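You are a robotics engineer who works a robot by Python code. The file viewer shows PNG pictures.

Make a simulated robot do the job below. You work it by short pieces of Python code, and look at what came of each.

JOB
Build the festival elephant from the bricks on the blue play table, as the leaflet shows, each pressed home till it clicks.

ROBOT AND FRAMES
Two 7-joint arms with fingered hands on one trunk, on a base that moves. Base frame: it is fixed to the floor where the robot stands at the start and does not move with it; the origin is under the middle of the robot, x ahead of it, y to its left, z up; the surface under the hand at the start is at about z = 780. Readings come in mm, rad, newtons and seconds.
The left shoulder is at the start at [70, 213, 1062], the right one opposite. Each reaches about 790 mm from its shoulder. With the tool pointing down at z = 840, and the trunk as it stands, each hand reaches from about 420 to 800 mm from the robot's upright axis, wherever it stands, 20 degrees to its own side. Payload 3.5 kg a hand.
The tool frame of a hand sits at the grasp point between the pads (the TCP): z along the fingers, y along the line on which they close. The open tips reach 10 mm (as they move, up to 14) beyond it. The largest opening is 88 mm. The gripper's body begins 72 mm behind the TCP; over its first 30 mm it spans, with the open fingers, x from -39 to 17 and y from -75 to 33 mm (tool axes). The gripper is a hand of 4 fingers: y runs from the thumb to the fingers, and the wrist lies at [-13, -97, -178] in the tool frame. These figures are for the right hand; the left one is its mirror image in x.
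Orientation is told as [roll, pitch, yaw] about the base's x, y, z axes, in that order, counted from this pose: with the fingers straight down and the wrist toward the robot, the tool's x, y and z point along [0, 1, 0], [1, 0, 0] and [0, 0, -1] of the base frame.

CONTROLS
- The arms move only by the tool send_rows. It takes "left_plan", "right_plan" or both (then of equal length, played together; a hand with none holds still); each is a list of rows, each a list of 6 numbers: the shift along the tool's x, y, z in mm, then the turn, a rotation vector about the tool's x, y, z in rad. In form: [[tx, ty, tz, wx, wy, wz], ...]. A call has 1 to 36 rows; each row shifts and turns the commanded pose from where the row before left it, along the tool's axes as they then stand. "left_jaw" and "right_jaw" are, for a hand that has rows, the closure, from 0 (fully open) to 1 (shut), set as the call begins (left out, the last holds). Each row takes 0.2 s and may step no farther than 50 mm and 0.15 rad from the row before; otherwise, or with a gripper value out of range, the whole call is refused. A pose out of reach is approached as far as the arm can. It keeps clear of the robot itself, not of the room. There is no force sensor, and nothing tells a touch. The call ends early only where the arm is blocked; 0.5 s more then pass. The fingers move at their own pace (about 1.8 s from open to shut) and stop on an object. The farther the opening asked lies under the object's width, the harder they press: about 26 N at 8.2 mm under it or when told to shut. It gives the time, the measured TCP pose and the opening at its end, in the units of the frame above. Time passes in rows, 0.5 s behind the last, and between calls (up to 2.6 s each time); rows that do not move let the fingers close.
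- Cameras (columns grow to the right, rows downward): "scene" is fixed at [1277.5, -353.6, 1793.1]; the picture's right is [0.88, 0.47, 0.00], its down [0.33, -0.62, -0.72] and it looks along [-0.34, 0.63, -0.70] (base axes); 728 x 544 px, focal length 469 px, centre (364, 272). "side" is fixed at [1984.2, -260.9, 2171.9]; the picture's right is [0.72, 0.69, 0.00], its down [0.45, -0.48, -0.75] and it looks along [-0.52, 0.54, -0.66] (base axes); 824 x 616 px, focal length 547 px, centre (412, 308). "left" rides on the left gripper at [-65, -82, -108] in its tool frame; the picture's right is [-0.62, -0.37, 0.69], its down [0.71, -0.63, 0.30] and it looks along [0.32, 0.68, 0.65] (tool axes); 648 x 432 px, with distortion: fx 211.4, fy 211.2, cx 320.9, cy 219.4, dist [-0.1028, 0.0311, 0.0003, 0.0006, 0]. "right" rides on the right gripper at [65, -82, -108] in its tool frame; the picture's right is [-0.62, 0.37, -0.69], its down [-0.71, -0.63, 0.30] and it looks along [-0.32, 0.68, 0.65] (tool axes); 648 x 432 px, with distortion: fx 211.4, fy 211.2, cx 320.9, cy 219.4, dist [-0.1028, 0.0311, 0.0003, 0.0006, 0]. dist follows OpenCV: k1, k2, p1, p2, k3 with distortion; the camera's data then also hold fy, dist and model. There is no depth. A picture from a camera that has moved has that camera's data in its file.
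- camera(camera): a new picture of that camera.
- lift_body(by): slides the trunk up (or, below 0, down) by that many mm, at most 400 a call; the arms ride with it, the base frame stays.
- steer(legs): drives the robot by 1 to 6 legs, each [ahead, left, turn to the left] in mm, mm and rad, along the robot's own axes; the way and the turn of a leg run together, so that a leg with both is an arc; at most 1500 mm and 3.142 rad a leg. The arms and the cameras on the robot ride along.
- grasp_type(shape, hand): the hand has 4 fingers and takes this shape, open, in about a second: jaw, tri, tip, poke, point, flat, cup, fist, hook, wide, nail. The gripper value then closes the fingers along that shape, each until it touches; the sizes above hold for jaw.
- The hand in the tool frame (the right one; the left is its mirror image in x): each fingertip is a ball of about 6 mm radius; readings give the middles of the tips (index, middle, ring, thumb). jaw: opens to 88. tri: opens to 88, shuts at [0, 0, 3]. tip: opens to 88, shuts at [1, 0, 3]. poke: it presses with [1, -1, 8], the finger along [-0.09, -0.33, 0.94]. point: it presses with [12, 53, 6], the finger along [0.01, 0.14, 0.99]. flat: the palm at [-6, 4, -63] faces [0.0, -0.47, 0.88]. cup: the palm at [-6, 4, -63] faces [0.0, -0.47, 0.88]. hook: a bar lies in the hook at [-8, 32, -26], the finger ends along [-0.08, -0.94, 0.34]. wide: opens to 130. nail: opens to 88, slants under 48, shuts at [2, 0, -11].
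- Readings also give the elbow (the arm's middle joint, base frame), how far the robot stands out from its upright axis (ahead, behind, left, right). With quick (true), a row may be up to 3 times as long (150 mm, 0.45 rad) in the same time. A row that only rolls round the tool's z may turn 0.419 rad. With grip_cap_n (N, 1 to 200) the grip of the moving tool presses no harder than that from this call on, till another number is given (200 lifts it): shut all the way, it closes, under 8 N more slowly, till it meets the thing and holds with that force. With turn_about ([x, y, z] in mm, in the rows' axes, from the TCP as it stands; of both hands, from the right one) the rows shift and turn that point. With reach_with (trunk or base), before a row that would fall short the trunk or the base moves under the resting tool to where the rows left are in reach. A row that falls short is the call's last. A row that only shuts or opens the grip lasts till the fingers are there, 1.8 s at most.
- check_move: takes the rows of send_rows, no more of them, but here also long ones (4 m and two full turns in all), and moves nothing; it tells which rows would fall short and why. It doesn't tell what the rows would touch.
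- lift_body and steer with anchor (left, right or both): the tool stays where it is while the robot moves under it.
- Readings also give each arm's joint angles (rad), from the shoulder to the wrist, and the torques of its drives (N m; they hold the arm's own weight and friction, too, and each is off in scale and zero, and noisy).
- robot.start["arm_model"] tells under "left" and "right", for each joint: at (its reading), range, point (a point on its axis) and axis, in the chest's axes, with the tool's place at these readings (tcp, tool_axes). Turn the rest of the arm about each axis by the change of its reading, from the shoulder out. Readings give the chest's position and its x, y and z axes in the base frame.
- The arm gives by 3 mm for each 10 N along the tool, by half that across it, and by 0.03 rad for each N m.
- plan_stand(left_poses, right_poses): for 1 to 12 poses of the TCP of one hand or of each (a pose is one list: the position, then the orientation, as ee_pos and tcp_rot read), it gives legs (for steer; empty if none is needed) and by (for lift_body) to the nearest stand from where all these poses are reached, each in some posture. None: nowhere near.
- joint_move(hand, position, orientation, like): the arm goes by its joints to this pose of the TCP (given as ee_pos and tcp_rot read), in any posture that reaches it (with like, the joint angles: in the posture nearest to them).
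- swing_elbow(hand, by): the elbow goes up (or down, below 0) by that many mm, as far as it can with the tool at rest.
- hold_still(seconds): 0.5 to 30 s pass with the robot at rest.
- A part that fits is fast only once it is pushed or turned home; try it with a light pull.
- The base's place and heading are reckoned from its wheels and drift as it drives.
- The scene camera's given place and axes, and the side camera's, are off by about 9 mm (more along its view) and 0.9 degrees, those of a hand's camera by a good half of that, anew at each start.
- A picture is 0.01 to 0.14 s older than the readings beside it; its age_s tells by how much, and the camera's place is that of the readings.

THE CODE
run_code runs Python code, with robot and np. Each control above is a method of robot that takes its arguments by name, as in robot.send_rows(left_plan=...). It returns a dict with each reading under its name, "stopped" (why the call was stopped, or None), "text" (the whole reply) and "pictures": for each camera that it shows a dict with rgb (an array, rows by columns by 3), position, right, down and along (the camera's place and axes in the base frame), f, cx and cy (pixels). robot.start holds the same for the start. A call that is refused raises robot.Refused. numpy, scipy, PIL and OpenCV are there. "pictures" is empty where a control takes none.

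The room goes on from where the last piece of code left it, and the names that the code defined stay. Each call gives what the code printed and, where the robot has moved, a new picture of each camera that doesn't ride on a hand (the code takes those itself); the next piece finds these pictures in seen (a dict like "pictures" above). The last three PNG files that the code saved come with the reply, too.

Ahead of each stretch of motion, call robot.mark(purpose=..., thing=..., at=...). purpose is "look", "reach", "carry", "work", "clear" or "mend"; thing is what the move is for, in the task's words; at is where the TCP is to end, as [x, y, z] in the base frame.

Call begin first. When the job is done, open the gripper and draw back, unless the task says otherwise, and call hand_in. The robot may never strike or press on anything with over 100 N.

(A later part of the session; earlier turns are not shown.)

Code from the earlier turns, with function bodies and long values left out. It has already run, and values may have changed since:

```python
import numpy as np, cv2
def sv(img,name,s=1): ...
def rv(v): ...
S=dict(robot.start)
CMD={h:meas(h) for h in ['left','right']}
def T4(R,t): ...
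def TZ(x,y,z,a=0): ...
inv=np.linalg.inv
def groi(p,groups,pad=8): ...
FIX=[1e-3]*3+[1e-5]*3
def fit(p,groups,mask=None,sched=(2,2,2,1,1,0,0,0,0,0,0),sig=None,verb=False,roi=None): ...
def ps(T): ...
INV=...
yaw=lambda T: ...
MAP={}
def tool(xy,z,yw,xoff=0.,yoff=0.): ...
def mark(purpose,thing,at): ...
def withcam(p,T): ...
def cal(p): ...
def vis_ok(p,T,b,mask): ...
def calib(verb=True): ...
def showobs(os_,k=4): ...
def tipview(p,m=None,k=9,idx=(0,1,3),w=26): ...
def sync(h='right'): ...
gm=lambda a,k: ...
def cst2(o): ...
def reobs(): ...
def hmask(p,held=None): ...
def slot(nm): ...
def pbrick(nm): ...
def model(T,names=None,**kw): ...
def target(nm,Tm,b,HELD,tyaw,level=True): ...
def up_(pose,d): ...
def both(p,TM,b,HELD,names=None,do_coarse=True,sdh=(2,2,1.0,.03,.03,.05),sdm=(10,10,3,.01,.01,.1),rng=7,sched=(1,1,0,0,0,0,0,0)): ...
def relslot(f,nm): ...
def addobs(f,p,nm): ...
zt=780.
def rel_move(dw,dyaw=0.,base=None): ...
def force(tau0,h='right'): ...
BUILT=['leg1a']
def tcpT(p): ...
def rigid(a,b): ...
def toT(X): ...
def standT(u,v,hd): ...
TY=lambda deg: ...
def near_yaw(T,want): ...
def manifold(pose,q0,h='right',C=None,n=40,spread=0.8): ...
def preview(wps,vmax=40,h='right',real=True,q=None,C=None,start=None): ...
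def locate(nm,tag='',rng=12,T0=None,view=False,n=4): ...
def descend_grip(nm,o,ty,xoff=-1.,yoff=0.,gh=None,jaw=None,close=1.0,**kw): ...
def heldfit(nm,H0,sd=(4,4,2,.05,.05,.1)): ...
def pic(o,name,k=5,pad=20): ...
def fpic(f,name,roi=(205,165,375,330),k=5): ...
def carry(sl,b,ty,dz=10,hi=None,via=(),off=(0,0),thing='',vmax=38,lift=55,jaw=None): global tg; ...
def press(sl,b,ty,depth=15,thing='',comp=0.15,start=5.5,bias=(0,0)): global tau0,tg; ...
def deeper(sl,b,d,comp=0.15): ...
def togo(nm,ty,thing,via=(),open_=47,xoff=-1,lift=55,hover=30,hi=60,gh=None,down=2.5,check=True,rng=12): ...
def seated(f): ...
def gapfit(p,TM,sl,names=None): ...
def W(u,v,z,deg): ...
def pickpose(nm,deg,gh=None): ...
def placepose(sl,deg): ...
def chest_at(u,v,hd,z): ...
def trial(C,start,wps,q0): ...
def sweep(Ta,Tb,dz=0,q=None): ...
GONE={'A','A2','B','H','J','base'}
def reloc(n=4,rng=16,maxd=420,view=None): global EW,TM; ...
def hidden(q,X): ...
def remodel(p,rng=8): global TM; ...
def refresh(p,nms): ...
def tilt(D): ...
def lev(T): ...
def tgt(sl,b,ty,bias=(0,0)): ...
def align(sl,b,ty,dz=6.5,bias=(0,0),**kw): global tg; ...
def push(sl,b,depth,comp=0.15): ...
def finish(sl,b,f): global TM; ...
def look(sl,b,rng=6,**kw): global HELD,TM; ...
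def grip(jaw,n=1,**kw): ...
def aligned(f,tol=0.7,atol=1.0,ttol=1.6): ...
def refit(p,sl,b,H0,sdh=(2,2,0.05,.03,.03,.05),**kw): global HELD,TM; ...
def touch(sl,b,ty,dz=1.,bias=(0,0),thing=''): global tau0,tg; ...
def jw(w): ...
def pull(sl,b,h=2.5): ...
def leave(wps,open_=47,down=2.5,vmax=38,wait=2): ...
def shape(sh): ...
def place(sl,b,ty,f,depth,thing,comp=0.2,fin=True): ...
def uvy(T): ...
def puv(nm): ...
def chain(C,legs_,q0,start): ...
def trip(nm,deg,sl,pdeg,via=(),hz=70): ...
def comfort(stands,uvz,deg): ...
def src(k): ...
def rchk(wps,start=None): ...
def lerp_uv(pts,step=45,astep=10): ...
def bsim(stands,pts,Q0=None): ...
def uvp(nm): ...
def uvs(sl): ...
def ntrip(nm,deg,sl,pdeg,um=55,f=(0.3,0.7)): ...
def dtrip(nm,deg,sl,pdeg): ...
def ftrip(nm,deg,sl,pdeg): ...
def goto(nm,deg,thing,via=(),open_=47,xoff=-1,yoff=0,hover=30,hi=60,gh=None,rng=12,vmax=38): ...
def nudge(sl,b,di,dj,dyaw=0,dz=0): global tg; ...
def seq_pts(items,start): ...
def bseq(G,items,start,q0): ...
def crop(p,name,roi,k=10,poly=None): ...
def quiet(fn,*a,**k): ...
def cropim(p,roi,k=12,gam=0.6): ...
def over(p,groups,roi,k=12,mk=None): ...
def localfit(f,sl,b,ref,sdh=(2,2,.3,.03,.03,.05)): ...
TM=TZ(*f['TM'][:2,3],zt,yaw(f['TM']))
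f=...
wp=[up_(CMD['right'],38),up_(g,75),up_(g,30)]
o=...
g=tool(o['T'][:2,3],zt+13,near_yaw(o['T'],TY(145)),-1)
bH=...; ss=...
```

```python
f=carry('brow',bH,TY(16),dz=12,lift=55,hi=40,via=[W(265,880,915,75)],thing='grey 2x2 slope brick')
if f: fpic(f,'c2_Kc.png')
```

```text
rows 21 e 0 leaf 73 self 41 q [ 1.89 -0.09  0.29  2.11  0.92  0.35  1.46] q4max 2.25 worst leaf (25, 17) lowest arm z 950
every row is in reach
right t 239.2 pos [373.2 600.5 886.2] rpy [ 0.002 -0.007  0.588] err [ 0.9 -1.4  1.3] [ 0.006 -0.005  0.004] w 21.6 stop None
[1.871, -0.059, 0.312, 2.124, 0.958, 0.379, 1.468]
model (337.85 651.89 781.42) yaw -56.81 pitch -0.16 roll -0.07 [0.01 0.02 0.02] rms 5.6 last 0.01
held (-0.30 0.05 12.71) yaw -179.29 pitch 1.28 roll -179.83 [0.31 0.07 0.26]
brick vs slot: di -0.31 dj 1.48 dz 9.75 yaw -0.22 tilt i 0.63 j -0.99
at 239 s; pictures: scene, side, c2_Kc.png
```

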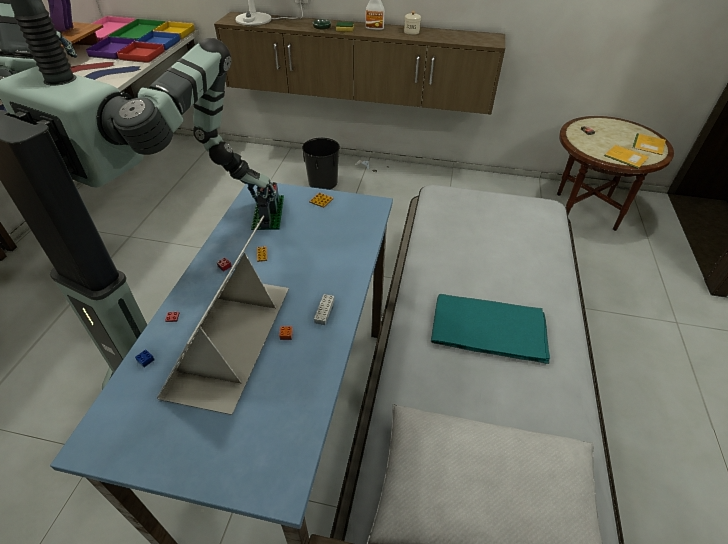

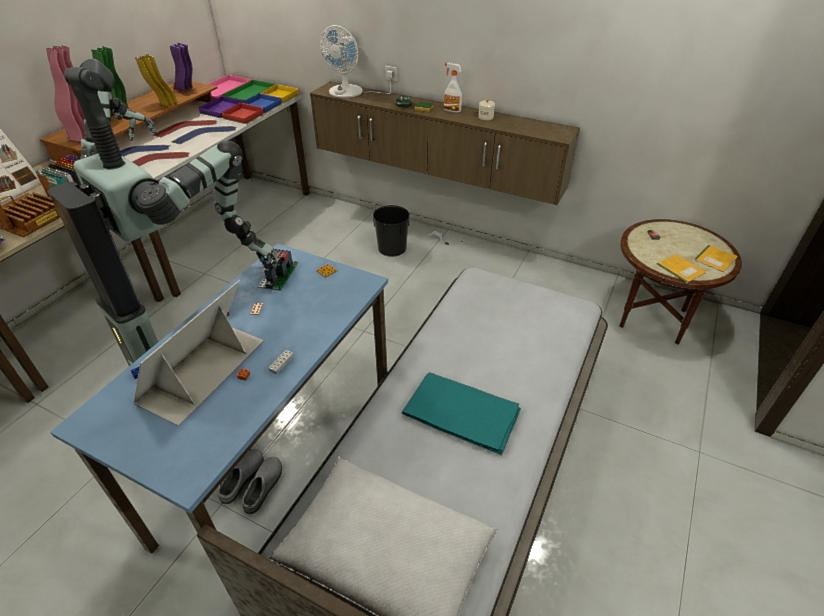

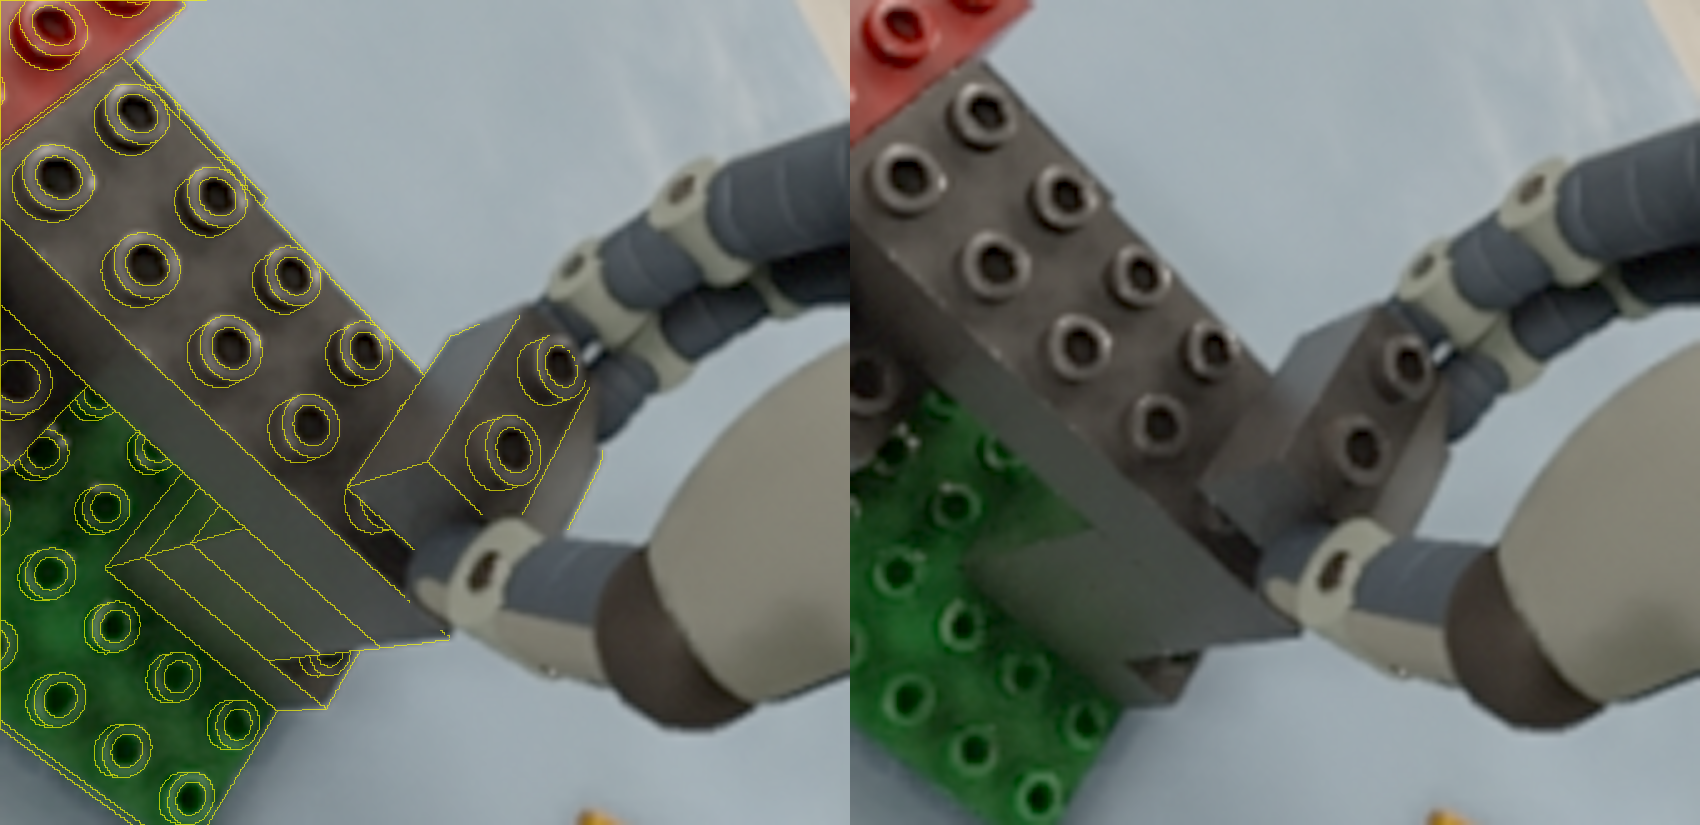

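```python
def place2(sl,b,ty,f,depth,thing,bias=(0,0),comp=0.2,tdz=2.0):
    if not(aligned(f,1.0,1.0) and f['D'][2,3]<13): f=align(sl,b,ty,7,bias=bias,sdh=(1,1,0.15,.02,.02,.03))
    if not aligned(f,1.3,1.3): print('NOT ALIGNED');return f
    f=touch(sl,b,ty,dz=tdz,thing=thing)
    if not aligned(f,0.75,1.0): print('OFF AT TOUCH');return f
    f=push(sl,b,depth,comp);return finish(sl,b,f)
f=place2('brow',bH,TY(16),f,9.5,'grey 2x2 slope brick')
fpic(f,'c2_Kd.png');print(BUILT)
```

```text
right t 239.7 pos [370.8 599.7 882.1] rpy [0.018 0.006 0.589] err [-1.5  0.4 -1.4] [ 0.001  0.004 -0.003] w 21.6 stop None
model (336.37 652.17 780.52) yaw -56.79 pitch -0.06 roll -0.07 [0.02 0.02 0.02] rms 5.7 last 0.02
held (-0.46 -0.06 12.76) yaw -179.66 pitch 1.12 roll 179.90 [0.17 0.07 0.13]
brick vs slot: di -0.11 dj -0.17 dz 6.62 yaw 0.19 tilt i -0.38 j -0.03
right t 240.7 pos [371.6 598.6 879.3] rpy [ 0.013 -0.005  0.586] err [ 0.7 -1.1  1.8] [ 0.002 -0.004  0.   ] w 21.6 stop None
force in tool [-1.3 -0.1 -3.5]
model (337.29 651.26 781.12) yaw -57.03 pitch -0.23 roll 0.02 [0.01 0.02 0.02] rms 6.0 last 0.02
held (-0.55 0.02 12.57) yaw -179.36 pitch 1.20 roll 179.82 [0.13 0.07 0.08]
brick vs slot: di 0.38 dj 0.25 dz 3.21 yaw -0.03 tilt i 0.09 j -0.23
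right t 241.6 pos [370.8 599.8 875.5] rpy [ 0.017 -0.012  0.59 ] err [1.8 1.4 9.5] [ 0.009 -0.008  0.004] w 21.9 stop None
force in tool [ -1.   -0.3 -25. ]
model (336.29 652.68 782.02) yaw -56.86 pitch -0.07 roll -0.04 [0.01 0.02 0.02] rms 6.2 last 0.05
held (-0.65 0.29 11.59) yaw -179.54 pitch 1.62 roll 179.43 [0.56 0.08 0.46]
brick vs slot: di 0.49 dj 0.36 dz -0.34 yaw 0.20 tilt i 0.15 j -0.57
gap of brow: 0.21 mm, tilt 0.36 -0.17
right t 242.5 pos [371.1 598.9 879.8] rpy [ 0.014 -0.001  0.587] err [ 0.2 -0.8  1.8] [ 0.001 -0.     0.001] w 21.7 stop None
model (337.22 650.03 783.73) yaw -56.71 pitch -1.18 roll -0.05 [0.01 0.02 0.02] rms 6.2 last 0.06
held (-0.83 0.42 13.11) yaw -179.13 pitch 2.31 roll -179.56 [0.65 0.08 0.51]
brick vs slot: di 0.48 dj 0.62 dz -0.48 yaw -0.53 tilt i 0.52 j -0.33
plate lifted by 2.9
gap of brow: 0.23 mm, tilt 0.26 -0.24
built 13
['leg1a', 'leg2a', 'trunk0', 'trunk1', 'leg1b', 'leg2b', 'bodyN', 'bodyF', 'trunk2', 'red24', 'rump', 'head', 'brow']
at 243 s; pictures: scene, side, c2_Kd.png
```

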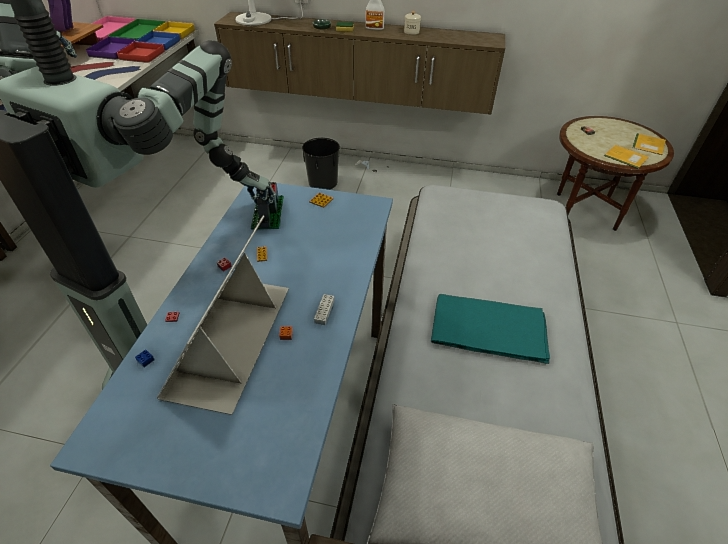

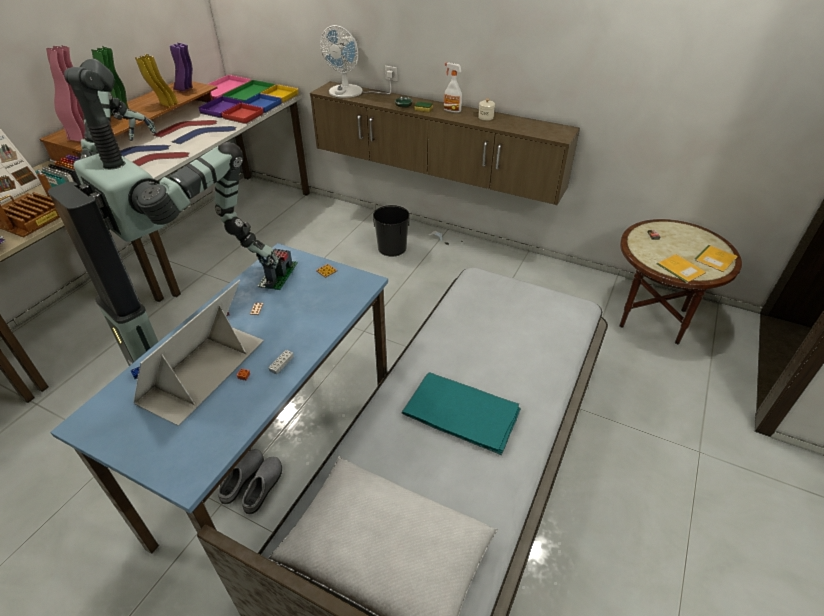

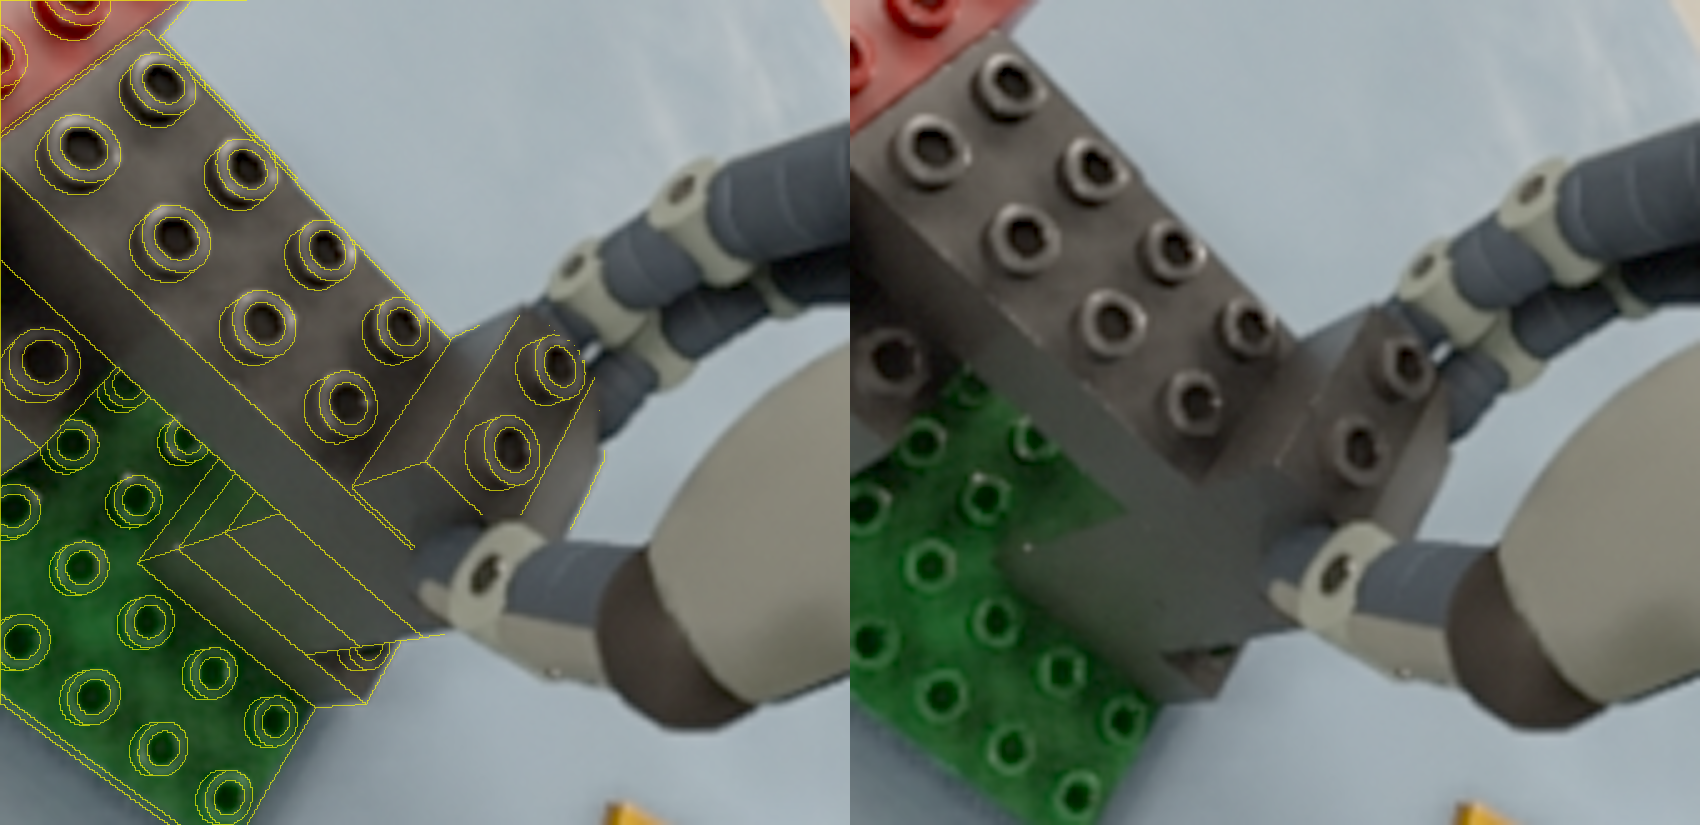

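```python
g=tool(MAP['white'][:2,3],zt+12.5,near_yaw(MAP['white'],TY(-91)),0);print(toT(g[0]))
wpW=[up_(CMD['right'],35),W(385,790,900,-40),W(450,620,875,-82),up_(g,60),up_(g,34)];ss=preview(wpW)
print([round(o_['leaf']) for o_ in ss]);print([o_['q'].round(1).tolist() for o_ in ss[::4]])
ss2=preview([g],q=ss[-1]['q'],start=wpW[-1])
```

```text
[454.09268135 531.24916596 792.5       ]
rows 18 e 0 leaf 92 self 44 q [ 1.7   1.07 -0.1   1.33  0.7  -0.38  1.57] q4max 2.18 worst leaf (88, 20) lowest arm z 964
every row is in reach
[228, 218, 202, 189, 178, 171, 167, 168, 164, 147, 132, 119, 112, 111, 109, 109, 98, 92]
[[1.9, -0.1, 0.3, 2.2, 1.0, 0.4, 1.5], [2.0, 0.2, 0.2, 2.0, 0.9, 0.2, 1.4], [2.0, 0.5, -0.0, 1.7, 0.8, -0.1, 1.4], [1.9, 0.8, -0.1, 1.6, 0.8, -0.3, 1.5], [1.8, 1.1, -0.1, 1.4, 0.7, -0.4, 1.6]]
rows 3 e 0 leaf 75 self 152 q [ 1.47  1.03  0.03  1.21  0.62 -0.42  1.63] q4max 1.30 worst leaf (74, 20) lowest arm z 930
at 243 s; pictures: scene, side
```

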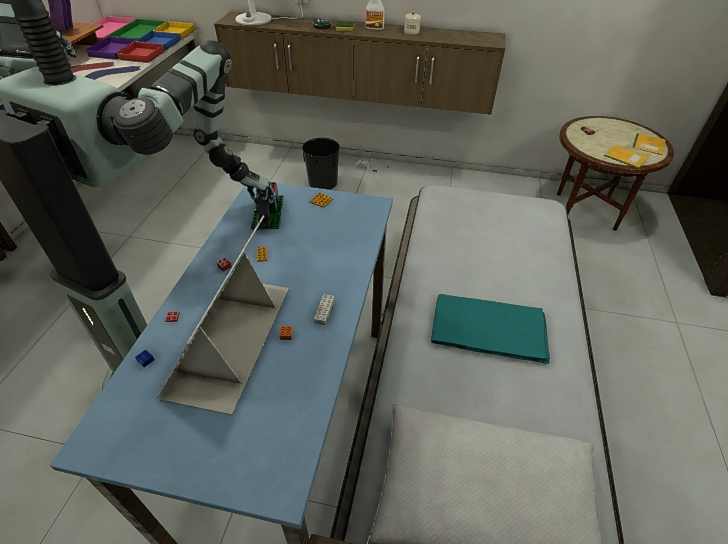

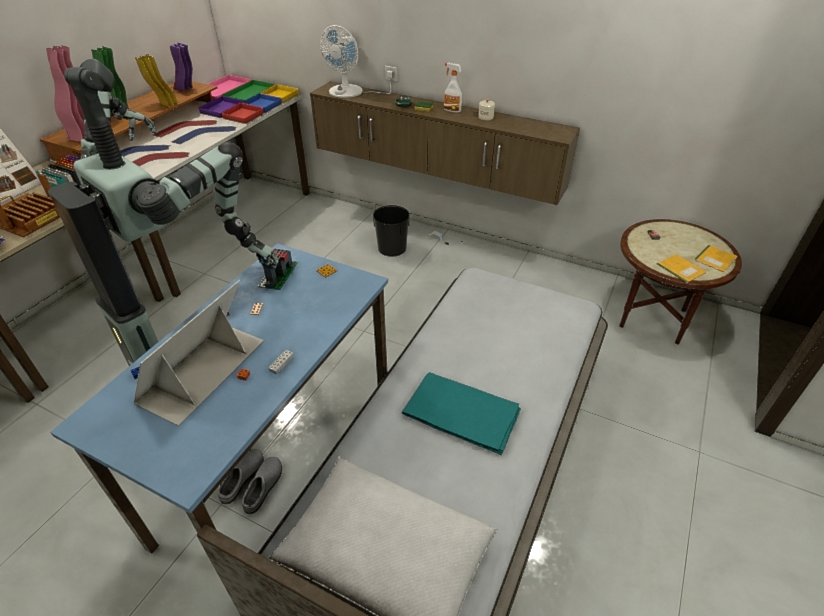

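```python
mark('reach','white 2x6 brick (ears)',g[0]);r=leave(wpW,87,2.8);print(S['right_joint angles'])
shape('wide');o=locate('white',rng=20);pic(o,'c2_Wa.png');sv(o['p']['rgb'],'c2_Wa_full.png')
```

```text
right t 247.9 pos [761.  373.8 829.2] rpy [ 2.000e-03  1.000e-03 -1.255e+00] err [ 0.3 -0.7  2.7] [ 0.002 -0.002  0.002] w 82.6 stop None
[1.723, 1.075, -0.108, 1.34, 0.707, -0.372, 1.562]
wide 127.0 [[4.6, 69.4, -11.7], [-9.5, 69.1, -9.7], [-23.0, 62.6, -8.3], [-0.6, -69.8, -12.5]]
123 white (762.58 374.18 781.19) yaw 108.21 pitch 0.09 roll 0.51 rms 5.6 last 0.01
  in tool (1.53 0.15 47.91) yaw -90.11 pitch -0.15 roll -179.49
at 249 s; pictures: scene, side, c2_Wa.png, c2_Wa_full.png
```

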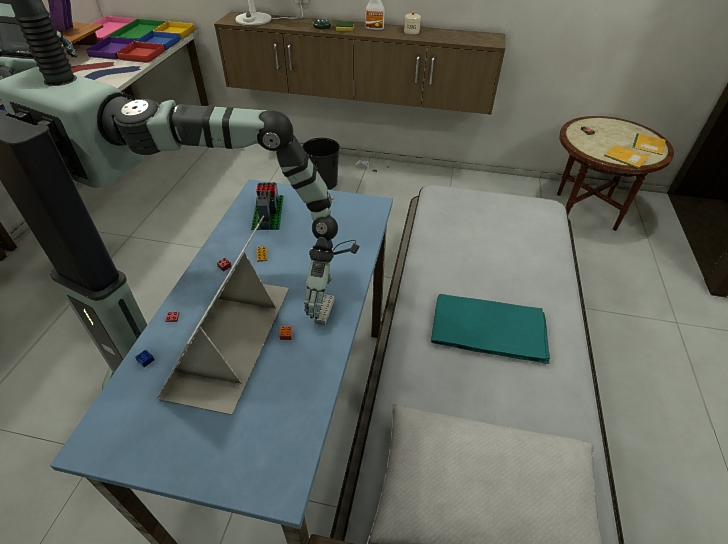

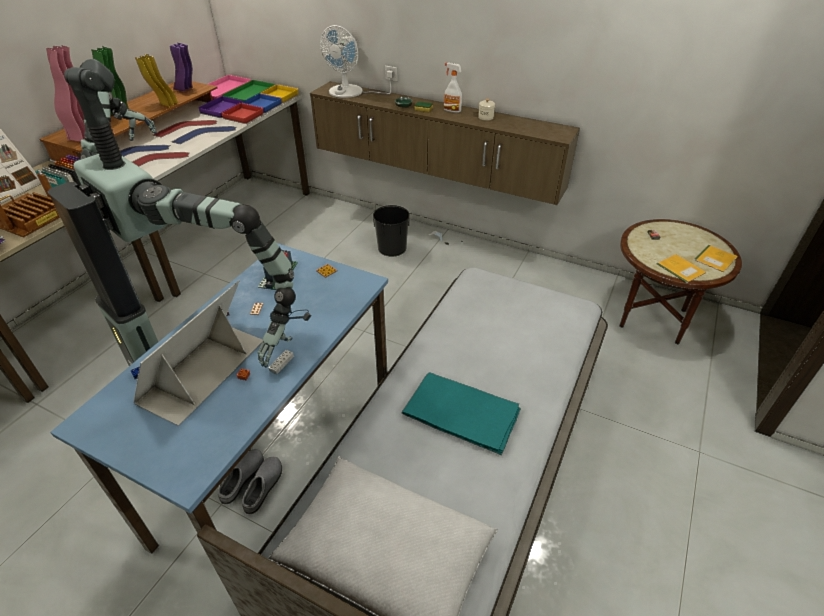

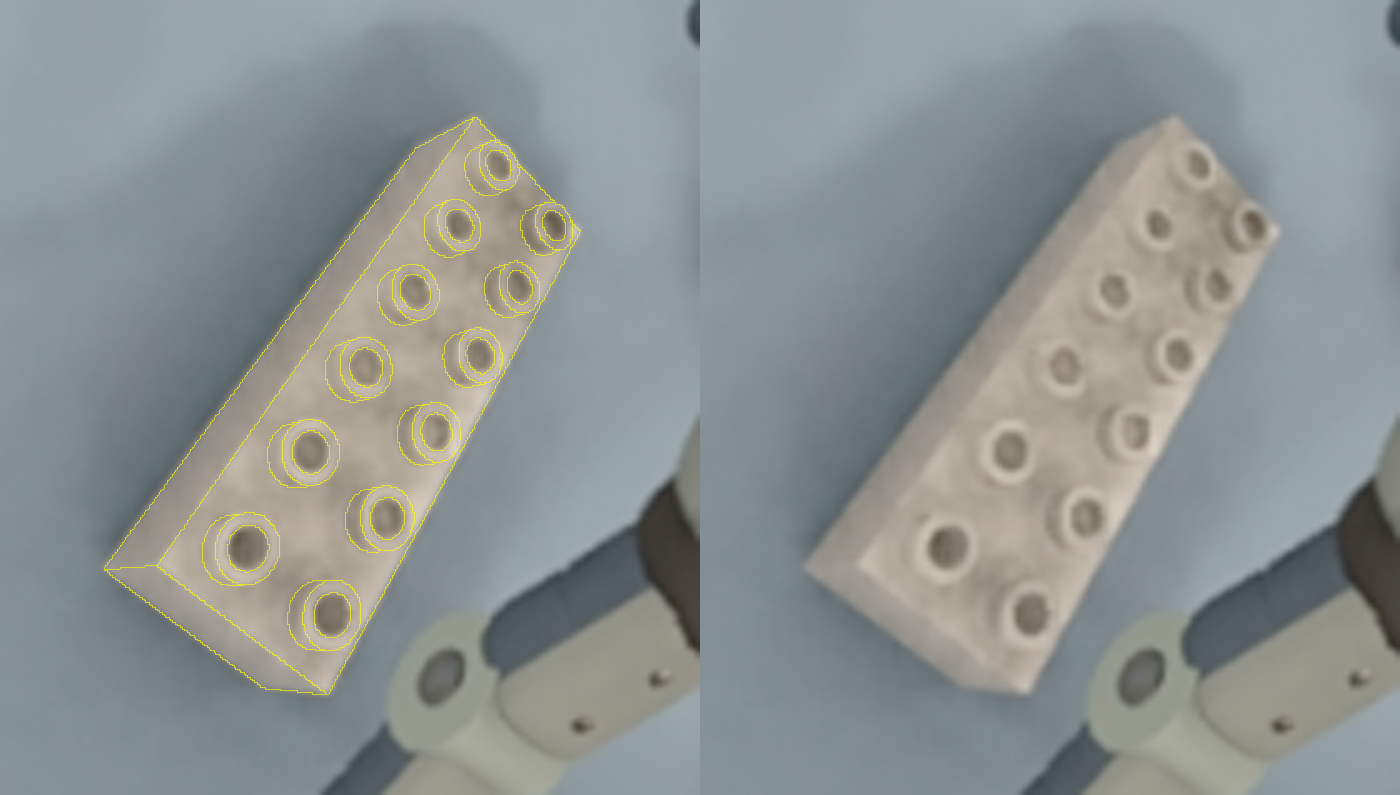

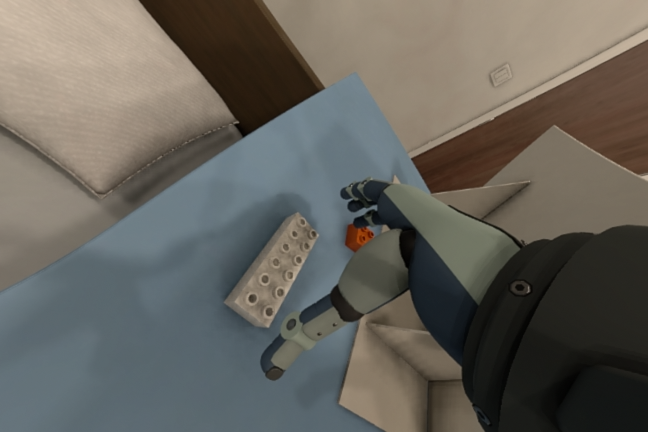

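```python
try: refresh(o['p'],['orange'])
except Exception as e: print(e)
HELD,oh=descend_grip('white',o,TY(-91),xoff=0,yoff=0,gh=12.5,jaw=1-113/130,close=0.42,n=2)
bH=INV['white'][0];GONE.add('white');pic(oh,'c2_Wb.png')
```

```text
123 orange (721.81 247.28 778.24) yaw 32.61 pitch 0.07 roll 0.18 rms 3.0 last 0.05
right t 250.2 pos [763.6 372.4 793. ] rpy [ 0.000e+00  1.000e-03 -1.255e+00] err [ 1.  -1.8 -0.7] [ 0.001  0.    -0.002] w 112.6 stop None
124 white (763.07 373.20 780.77) yaw 108.20 pitch 0.02 roll 0.36 rms 5.4 last 0.01
  in tool (-0.25 -0.91 12.23) yaw -90.11 pitch -0.08 roll -179.64
right t 251.7 pos [763.8 374.9 794.8] rpy [ 0.002 -0.004 -1.253] err [1.2 0.7 1.1] [-0.003 -0.003  0.   ] w 91.9 stop None
[[4.9, 54.5, 0.3], [-9.3, 51.9, 1.9], [-22.7, 44.0, -0.6], [1.5, -50.6, 0.3]]
held (0.34 2.14 13.68) yaw -89.40 pitch 0.47 roll -179.62 rms 5.9 [0.06 0.18 0.16]
at 252 s; pictures: scene, side, c2_Wb.png
```

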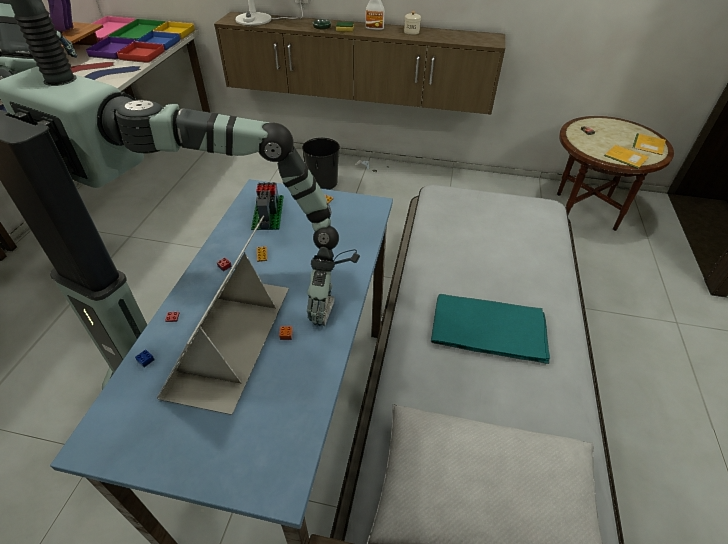

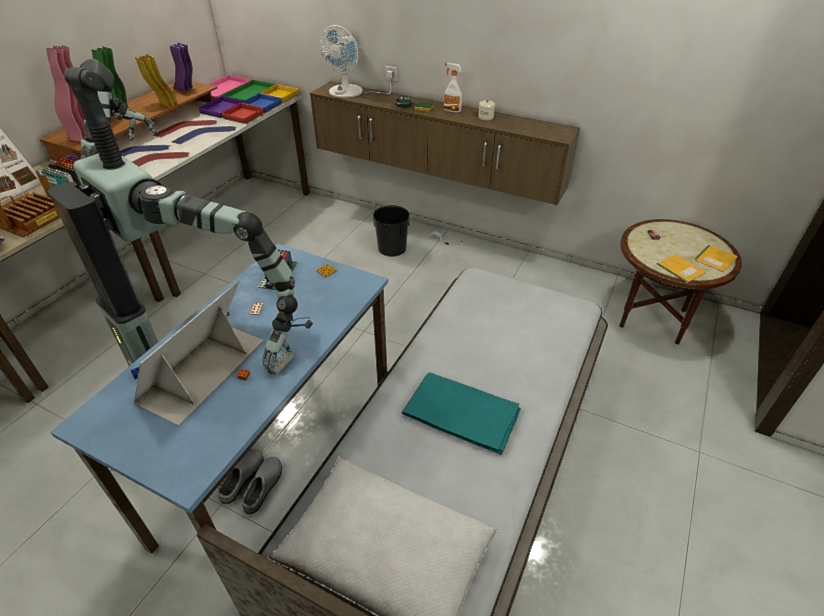

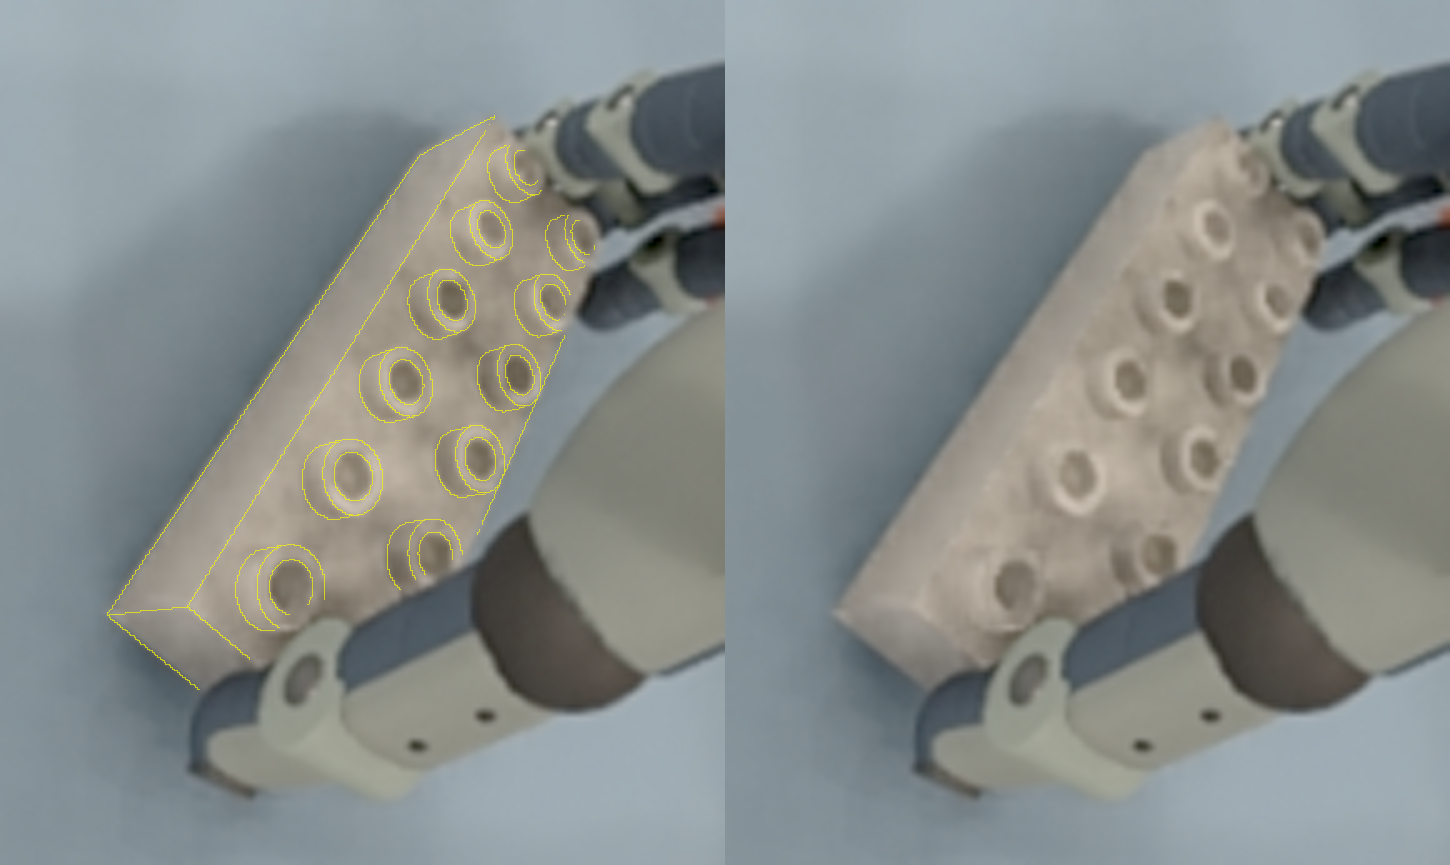

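```python
f=carry('white',bH,TY(16),dz=15,lift=55,hi=46,via=[W(450,620,880,-82),W(385,790,918,-40)],off=(-6,0),thing='white 2x6 brick (ears)')
if f: fpic(f,'c2_Wc.png')
```

```text
rows 19 e 0 leaf 87 self 41 q [ 1.9  -0.08  0.36  2.01  0.95  0.26  1.38] q4max 2.09 worst leaf (83, 20) lowest arm z 952
every row is in reach
right t 255.9 pos [347.5 626.  889.1] rpy [-0.001  0.001  0.589] err [-2.2 -1.2 -1.7] [-0.001  0.    -0.002] w 83.0 stop None
[1.895, -0.084, 0.36, 2.026, 0.953, 0.271, 1.395]
model (336.52 651.05 780.63) yaw -56.68 pitch -0.10 roll -0.09 [0.03 0.03 0.04] rms 7.8 last 0.18
held (-0.34 1.28 14.32) yaw -90.04 pitch 2.09 roll -175.80 [0.11 0.05 0.12]
brick vs slot: di -4.12 dj -3.47 dz 11.96 yaw 0.47 tilt i -2.03 j -4.17
at 256 s; pictures: scene, side, c2_Wc.png
```

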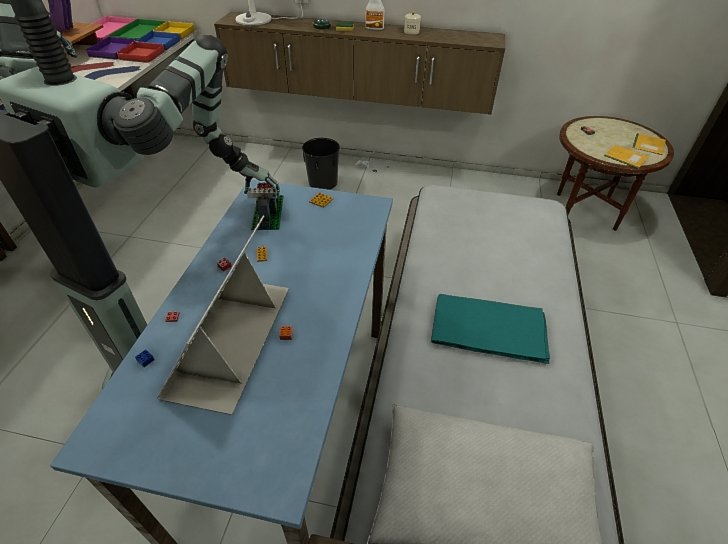

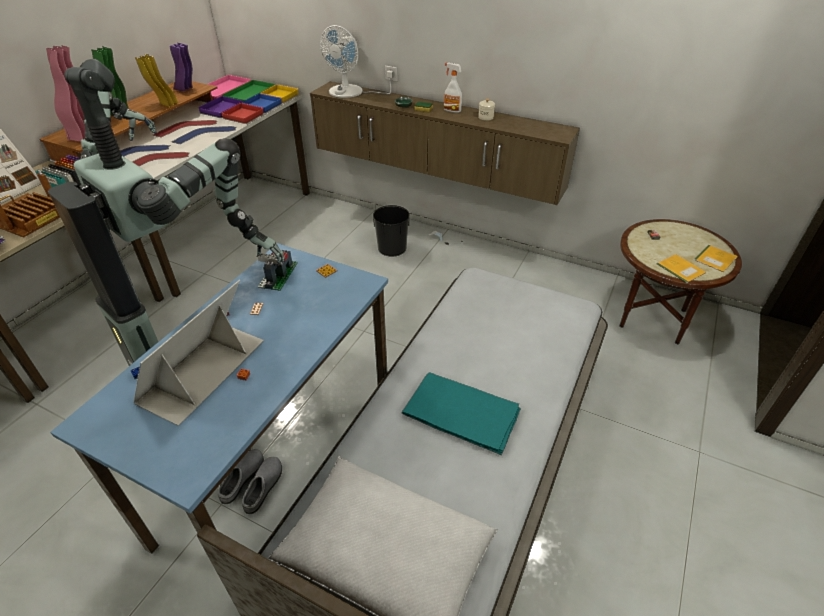

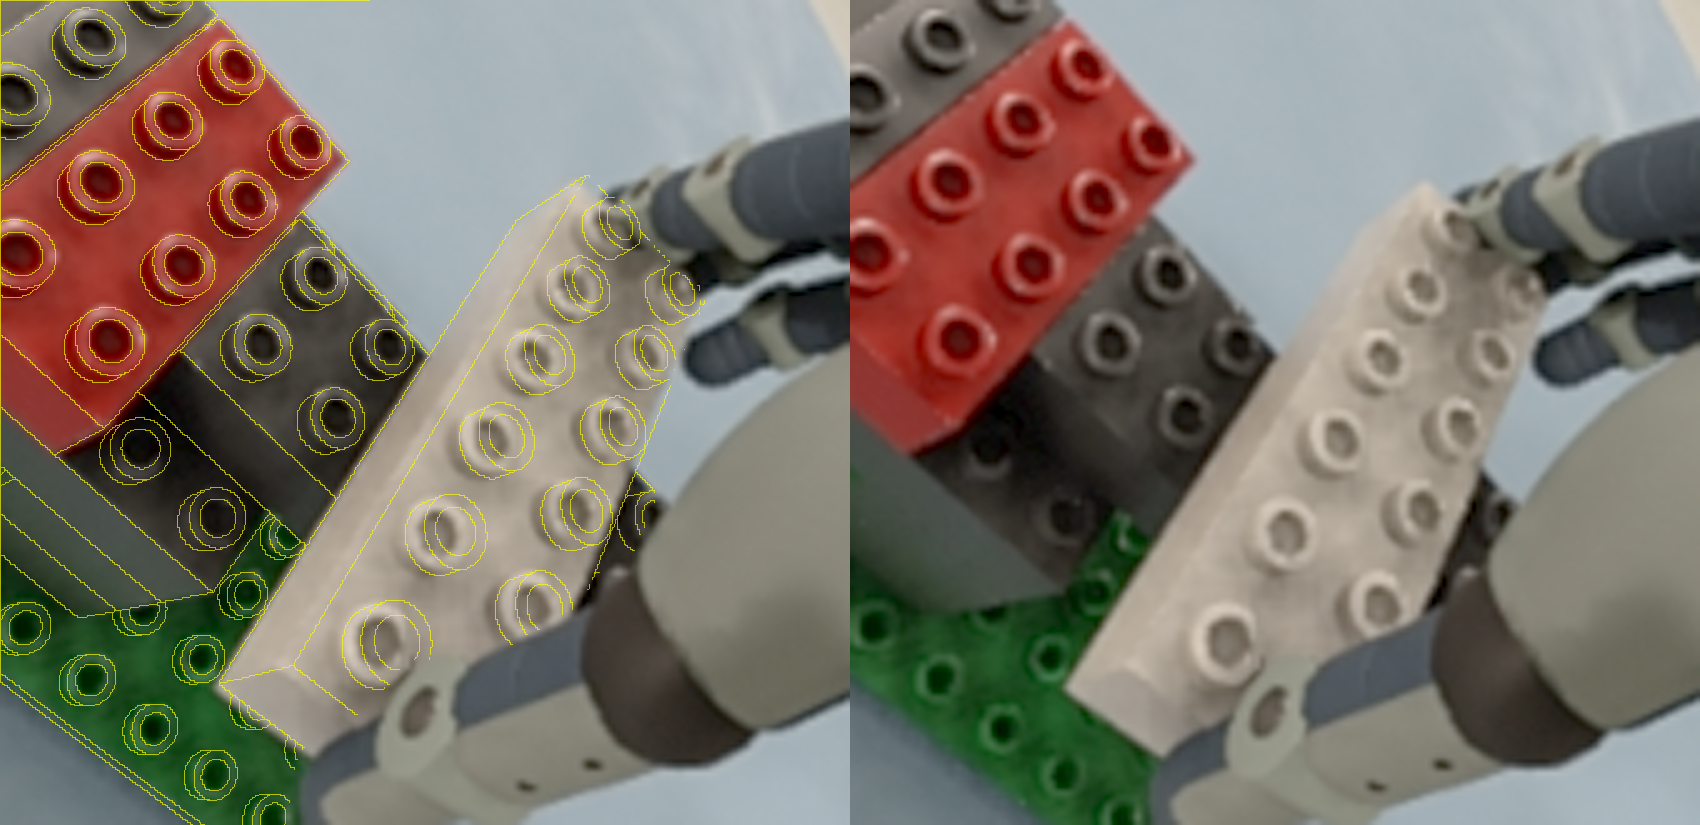

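```python
p=f['p'];print(p['S']['right_fingertips'])
def multifit(p,b,H0,TM,starts,sd=(4,4,3,.15,.15,.1)):
    q=cal(p);Tt=tcpT(p);res=[]
    for d in starts:
        Hc=H0@TZ(0,0,10,0)@T4(rv(np.radians(d[:3])),np.array(d[3:6],float))@TZ(0,0,-10,0) if False else None
        Dm=np.eye(4);Dm[:3,:3]=rv(np.radians(d[:3]));Dm[:3,3]=d[3:6]
        gh=dict(b=[b],T=Tt@Dm@H0,sd=list(sd));gm_=model(TM,sd=FIX);mk=hmask(p,gh)
        for sc in ((2,1,1,1),(0,)*5,(0,)*4): i=fit(q,[gm_,gh],mk,sched=sc,roi=groi(q,[gh],6))
        H=inv(Tt)@gh['T'];res.append((i['rms'],H));print(d,'rms %.2f last %.2f'%(i['rms'],i['last']),ps(H))
    return min(res,key=lambda x:x[0])[1]
Hn=multifit(p,bH,HELD,TM,[(0,0,0,0,0,0),(0,3,0,0,0,0),(0,-3,0,0,0,0),(2,0,0,0,0,0),(-2,0,0,0,0,0),(0,0,0,1,-1,1)])
f=refit(p,'white',bH,Hn,sdh=(2,2,1,.05,.05,.05));fpic(f,'c2_Wd.png')
```

```text
[[6.3, 51.8, 0.9], [-9.1, 51.9, 2.7], [-22.7, 44.0, -0.6], [-0.4, -51.3, 1.5]]
(0, 0, 0, 0, 0, 0) rms 6.35 last 0.01 (-1.70 1.62 16.64) yaw -90.12 pitch 1.41 roll -171.87
(0, 3, 0, 0, 0, 0) rms 6.40 last 0.01 (-1.71 1.62 16.65) yaw -90.12 pitch 1.41 roll -171.86
(0, -3, 0, 0, 0, 0) rms 6.30 last 0.01 (-1.71 1.64 16.64) yaw -90.13 pitch 1.38 roll -171.86
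(2, 0, 0, 0, 0, 0) rms 6.03 last 0.01 (-1.71 1.62 16.66) yaw -90.12 pitch 1.43 roll -171.87
(-2, 0, 0, 0, 0, 0) rms 6.47 last 0.01 (-1.71 1.62 16.67) yaw -90.12 pitch 1.43 roll -171.86
(0, 0, 0, 1, -1, 1) rms 5.99 last 0.01 (-1.72 1.62 16.66) yaw -90.11 pitch 1.44 roll -171.86
model (336.52 651.04 780.65) yaw -56.69 pitch -0.10 roll -0.09 [0.03 0.03 0.04] rms 5.3 last 0.01
held (-1.75 1.64 16.70) yaw -90.09 pitch 1.42 roll -171.84 [0.05 0.02 0.05]
brick vs slot: di -2.73 dj -3.08 dz 9.56 yaw 0.53 tilt i -1.32 j -8.12
at 256 s; pictures: c2_Wd.png
```

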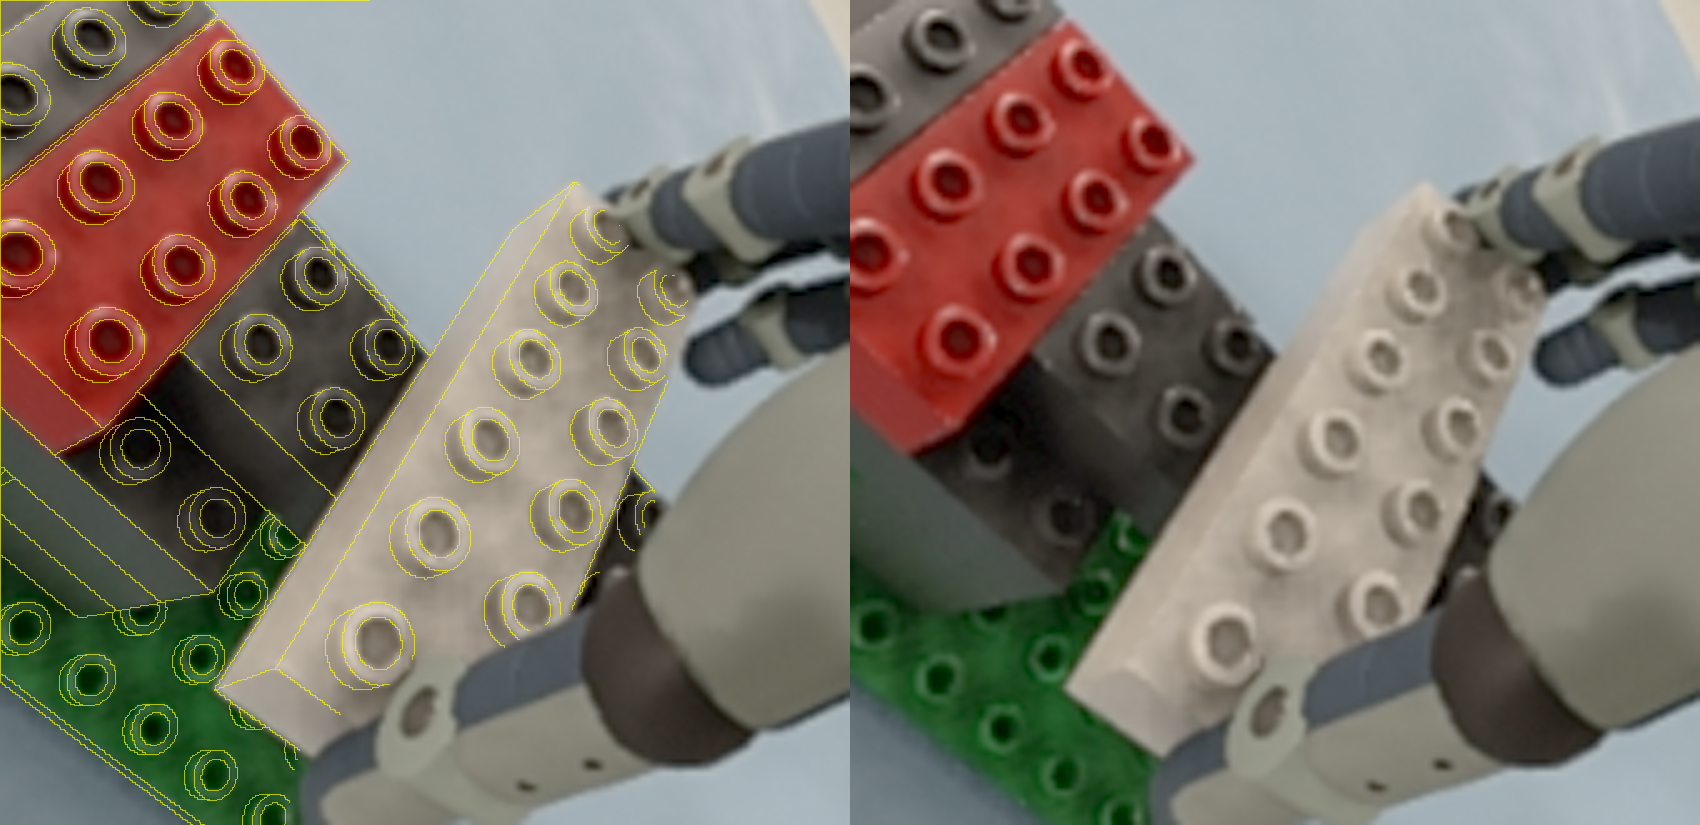

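```python
t_=tgt('white',bH,TY(16),(-0.6,0));ss=preview([up_(t_,7.5)])
if ss[0].get('ok',True):
    f=align('white',bH,TY(16),7.5,bias=(-0.6,0),sdh=(1.5,1.5,0.6,.04,.04,.03));fpic(f,'c2_We.png')
```

```text
rows 3 e 0 leaf 247 self 42 q [ 1.85 -0.09  0.33  2.08  0.98  0.44  1.56] q4max 2.08 worst leaf (247, 7) lowest arm z 1019
every row is in reach
right t 257.2 pos [351.  624.3 892.5] rpy [ 0.133 -0.036  0.583] err [-1.2  0.5  5.4] [ 0.005 -0.013  0.007] w 50.8 stop None
model (339.20 655.62 779.80) yaw -56.19 pitch -0.32 roll -0.23 [0.07 0.11 0.16] rms 12.8 last 0.34
held (-1.65 3.40 18.53) yaw -89.64 pitch 3.71 roll -175.87 [0.26 0.13 0.27]
brick vs slot: di 0.71 dj -3.93 dz 11.92 yaw -0.26 tilt i -1.42 j 3.83
at 257 s; pictures: scene, side, c2_We.png
```

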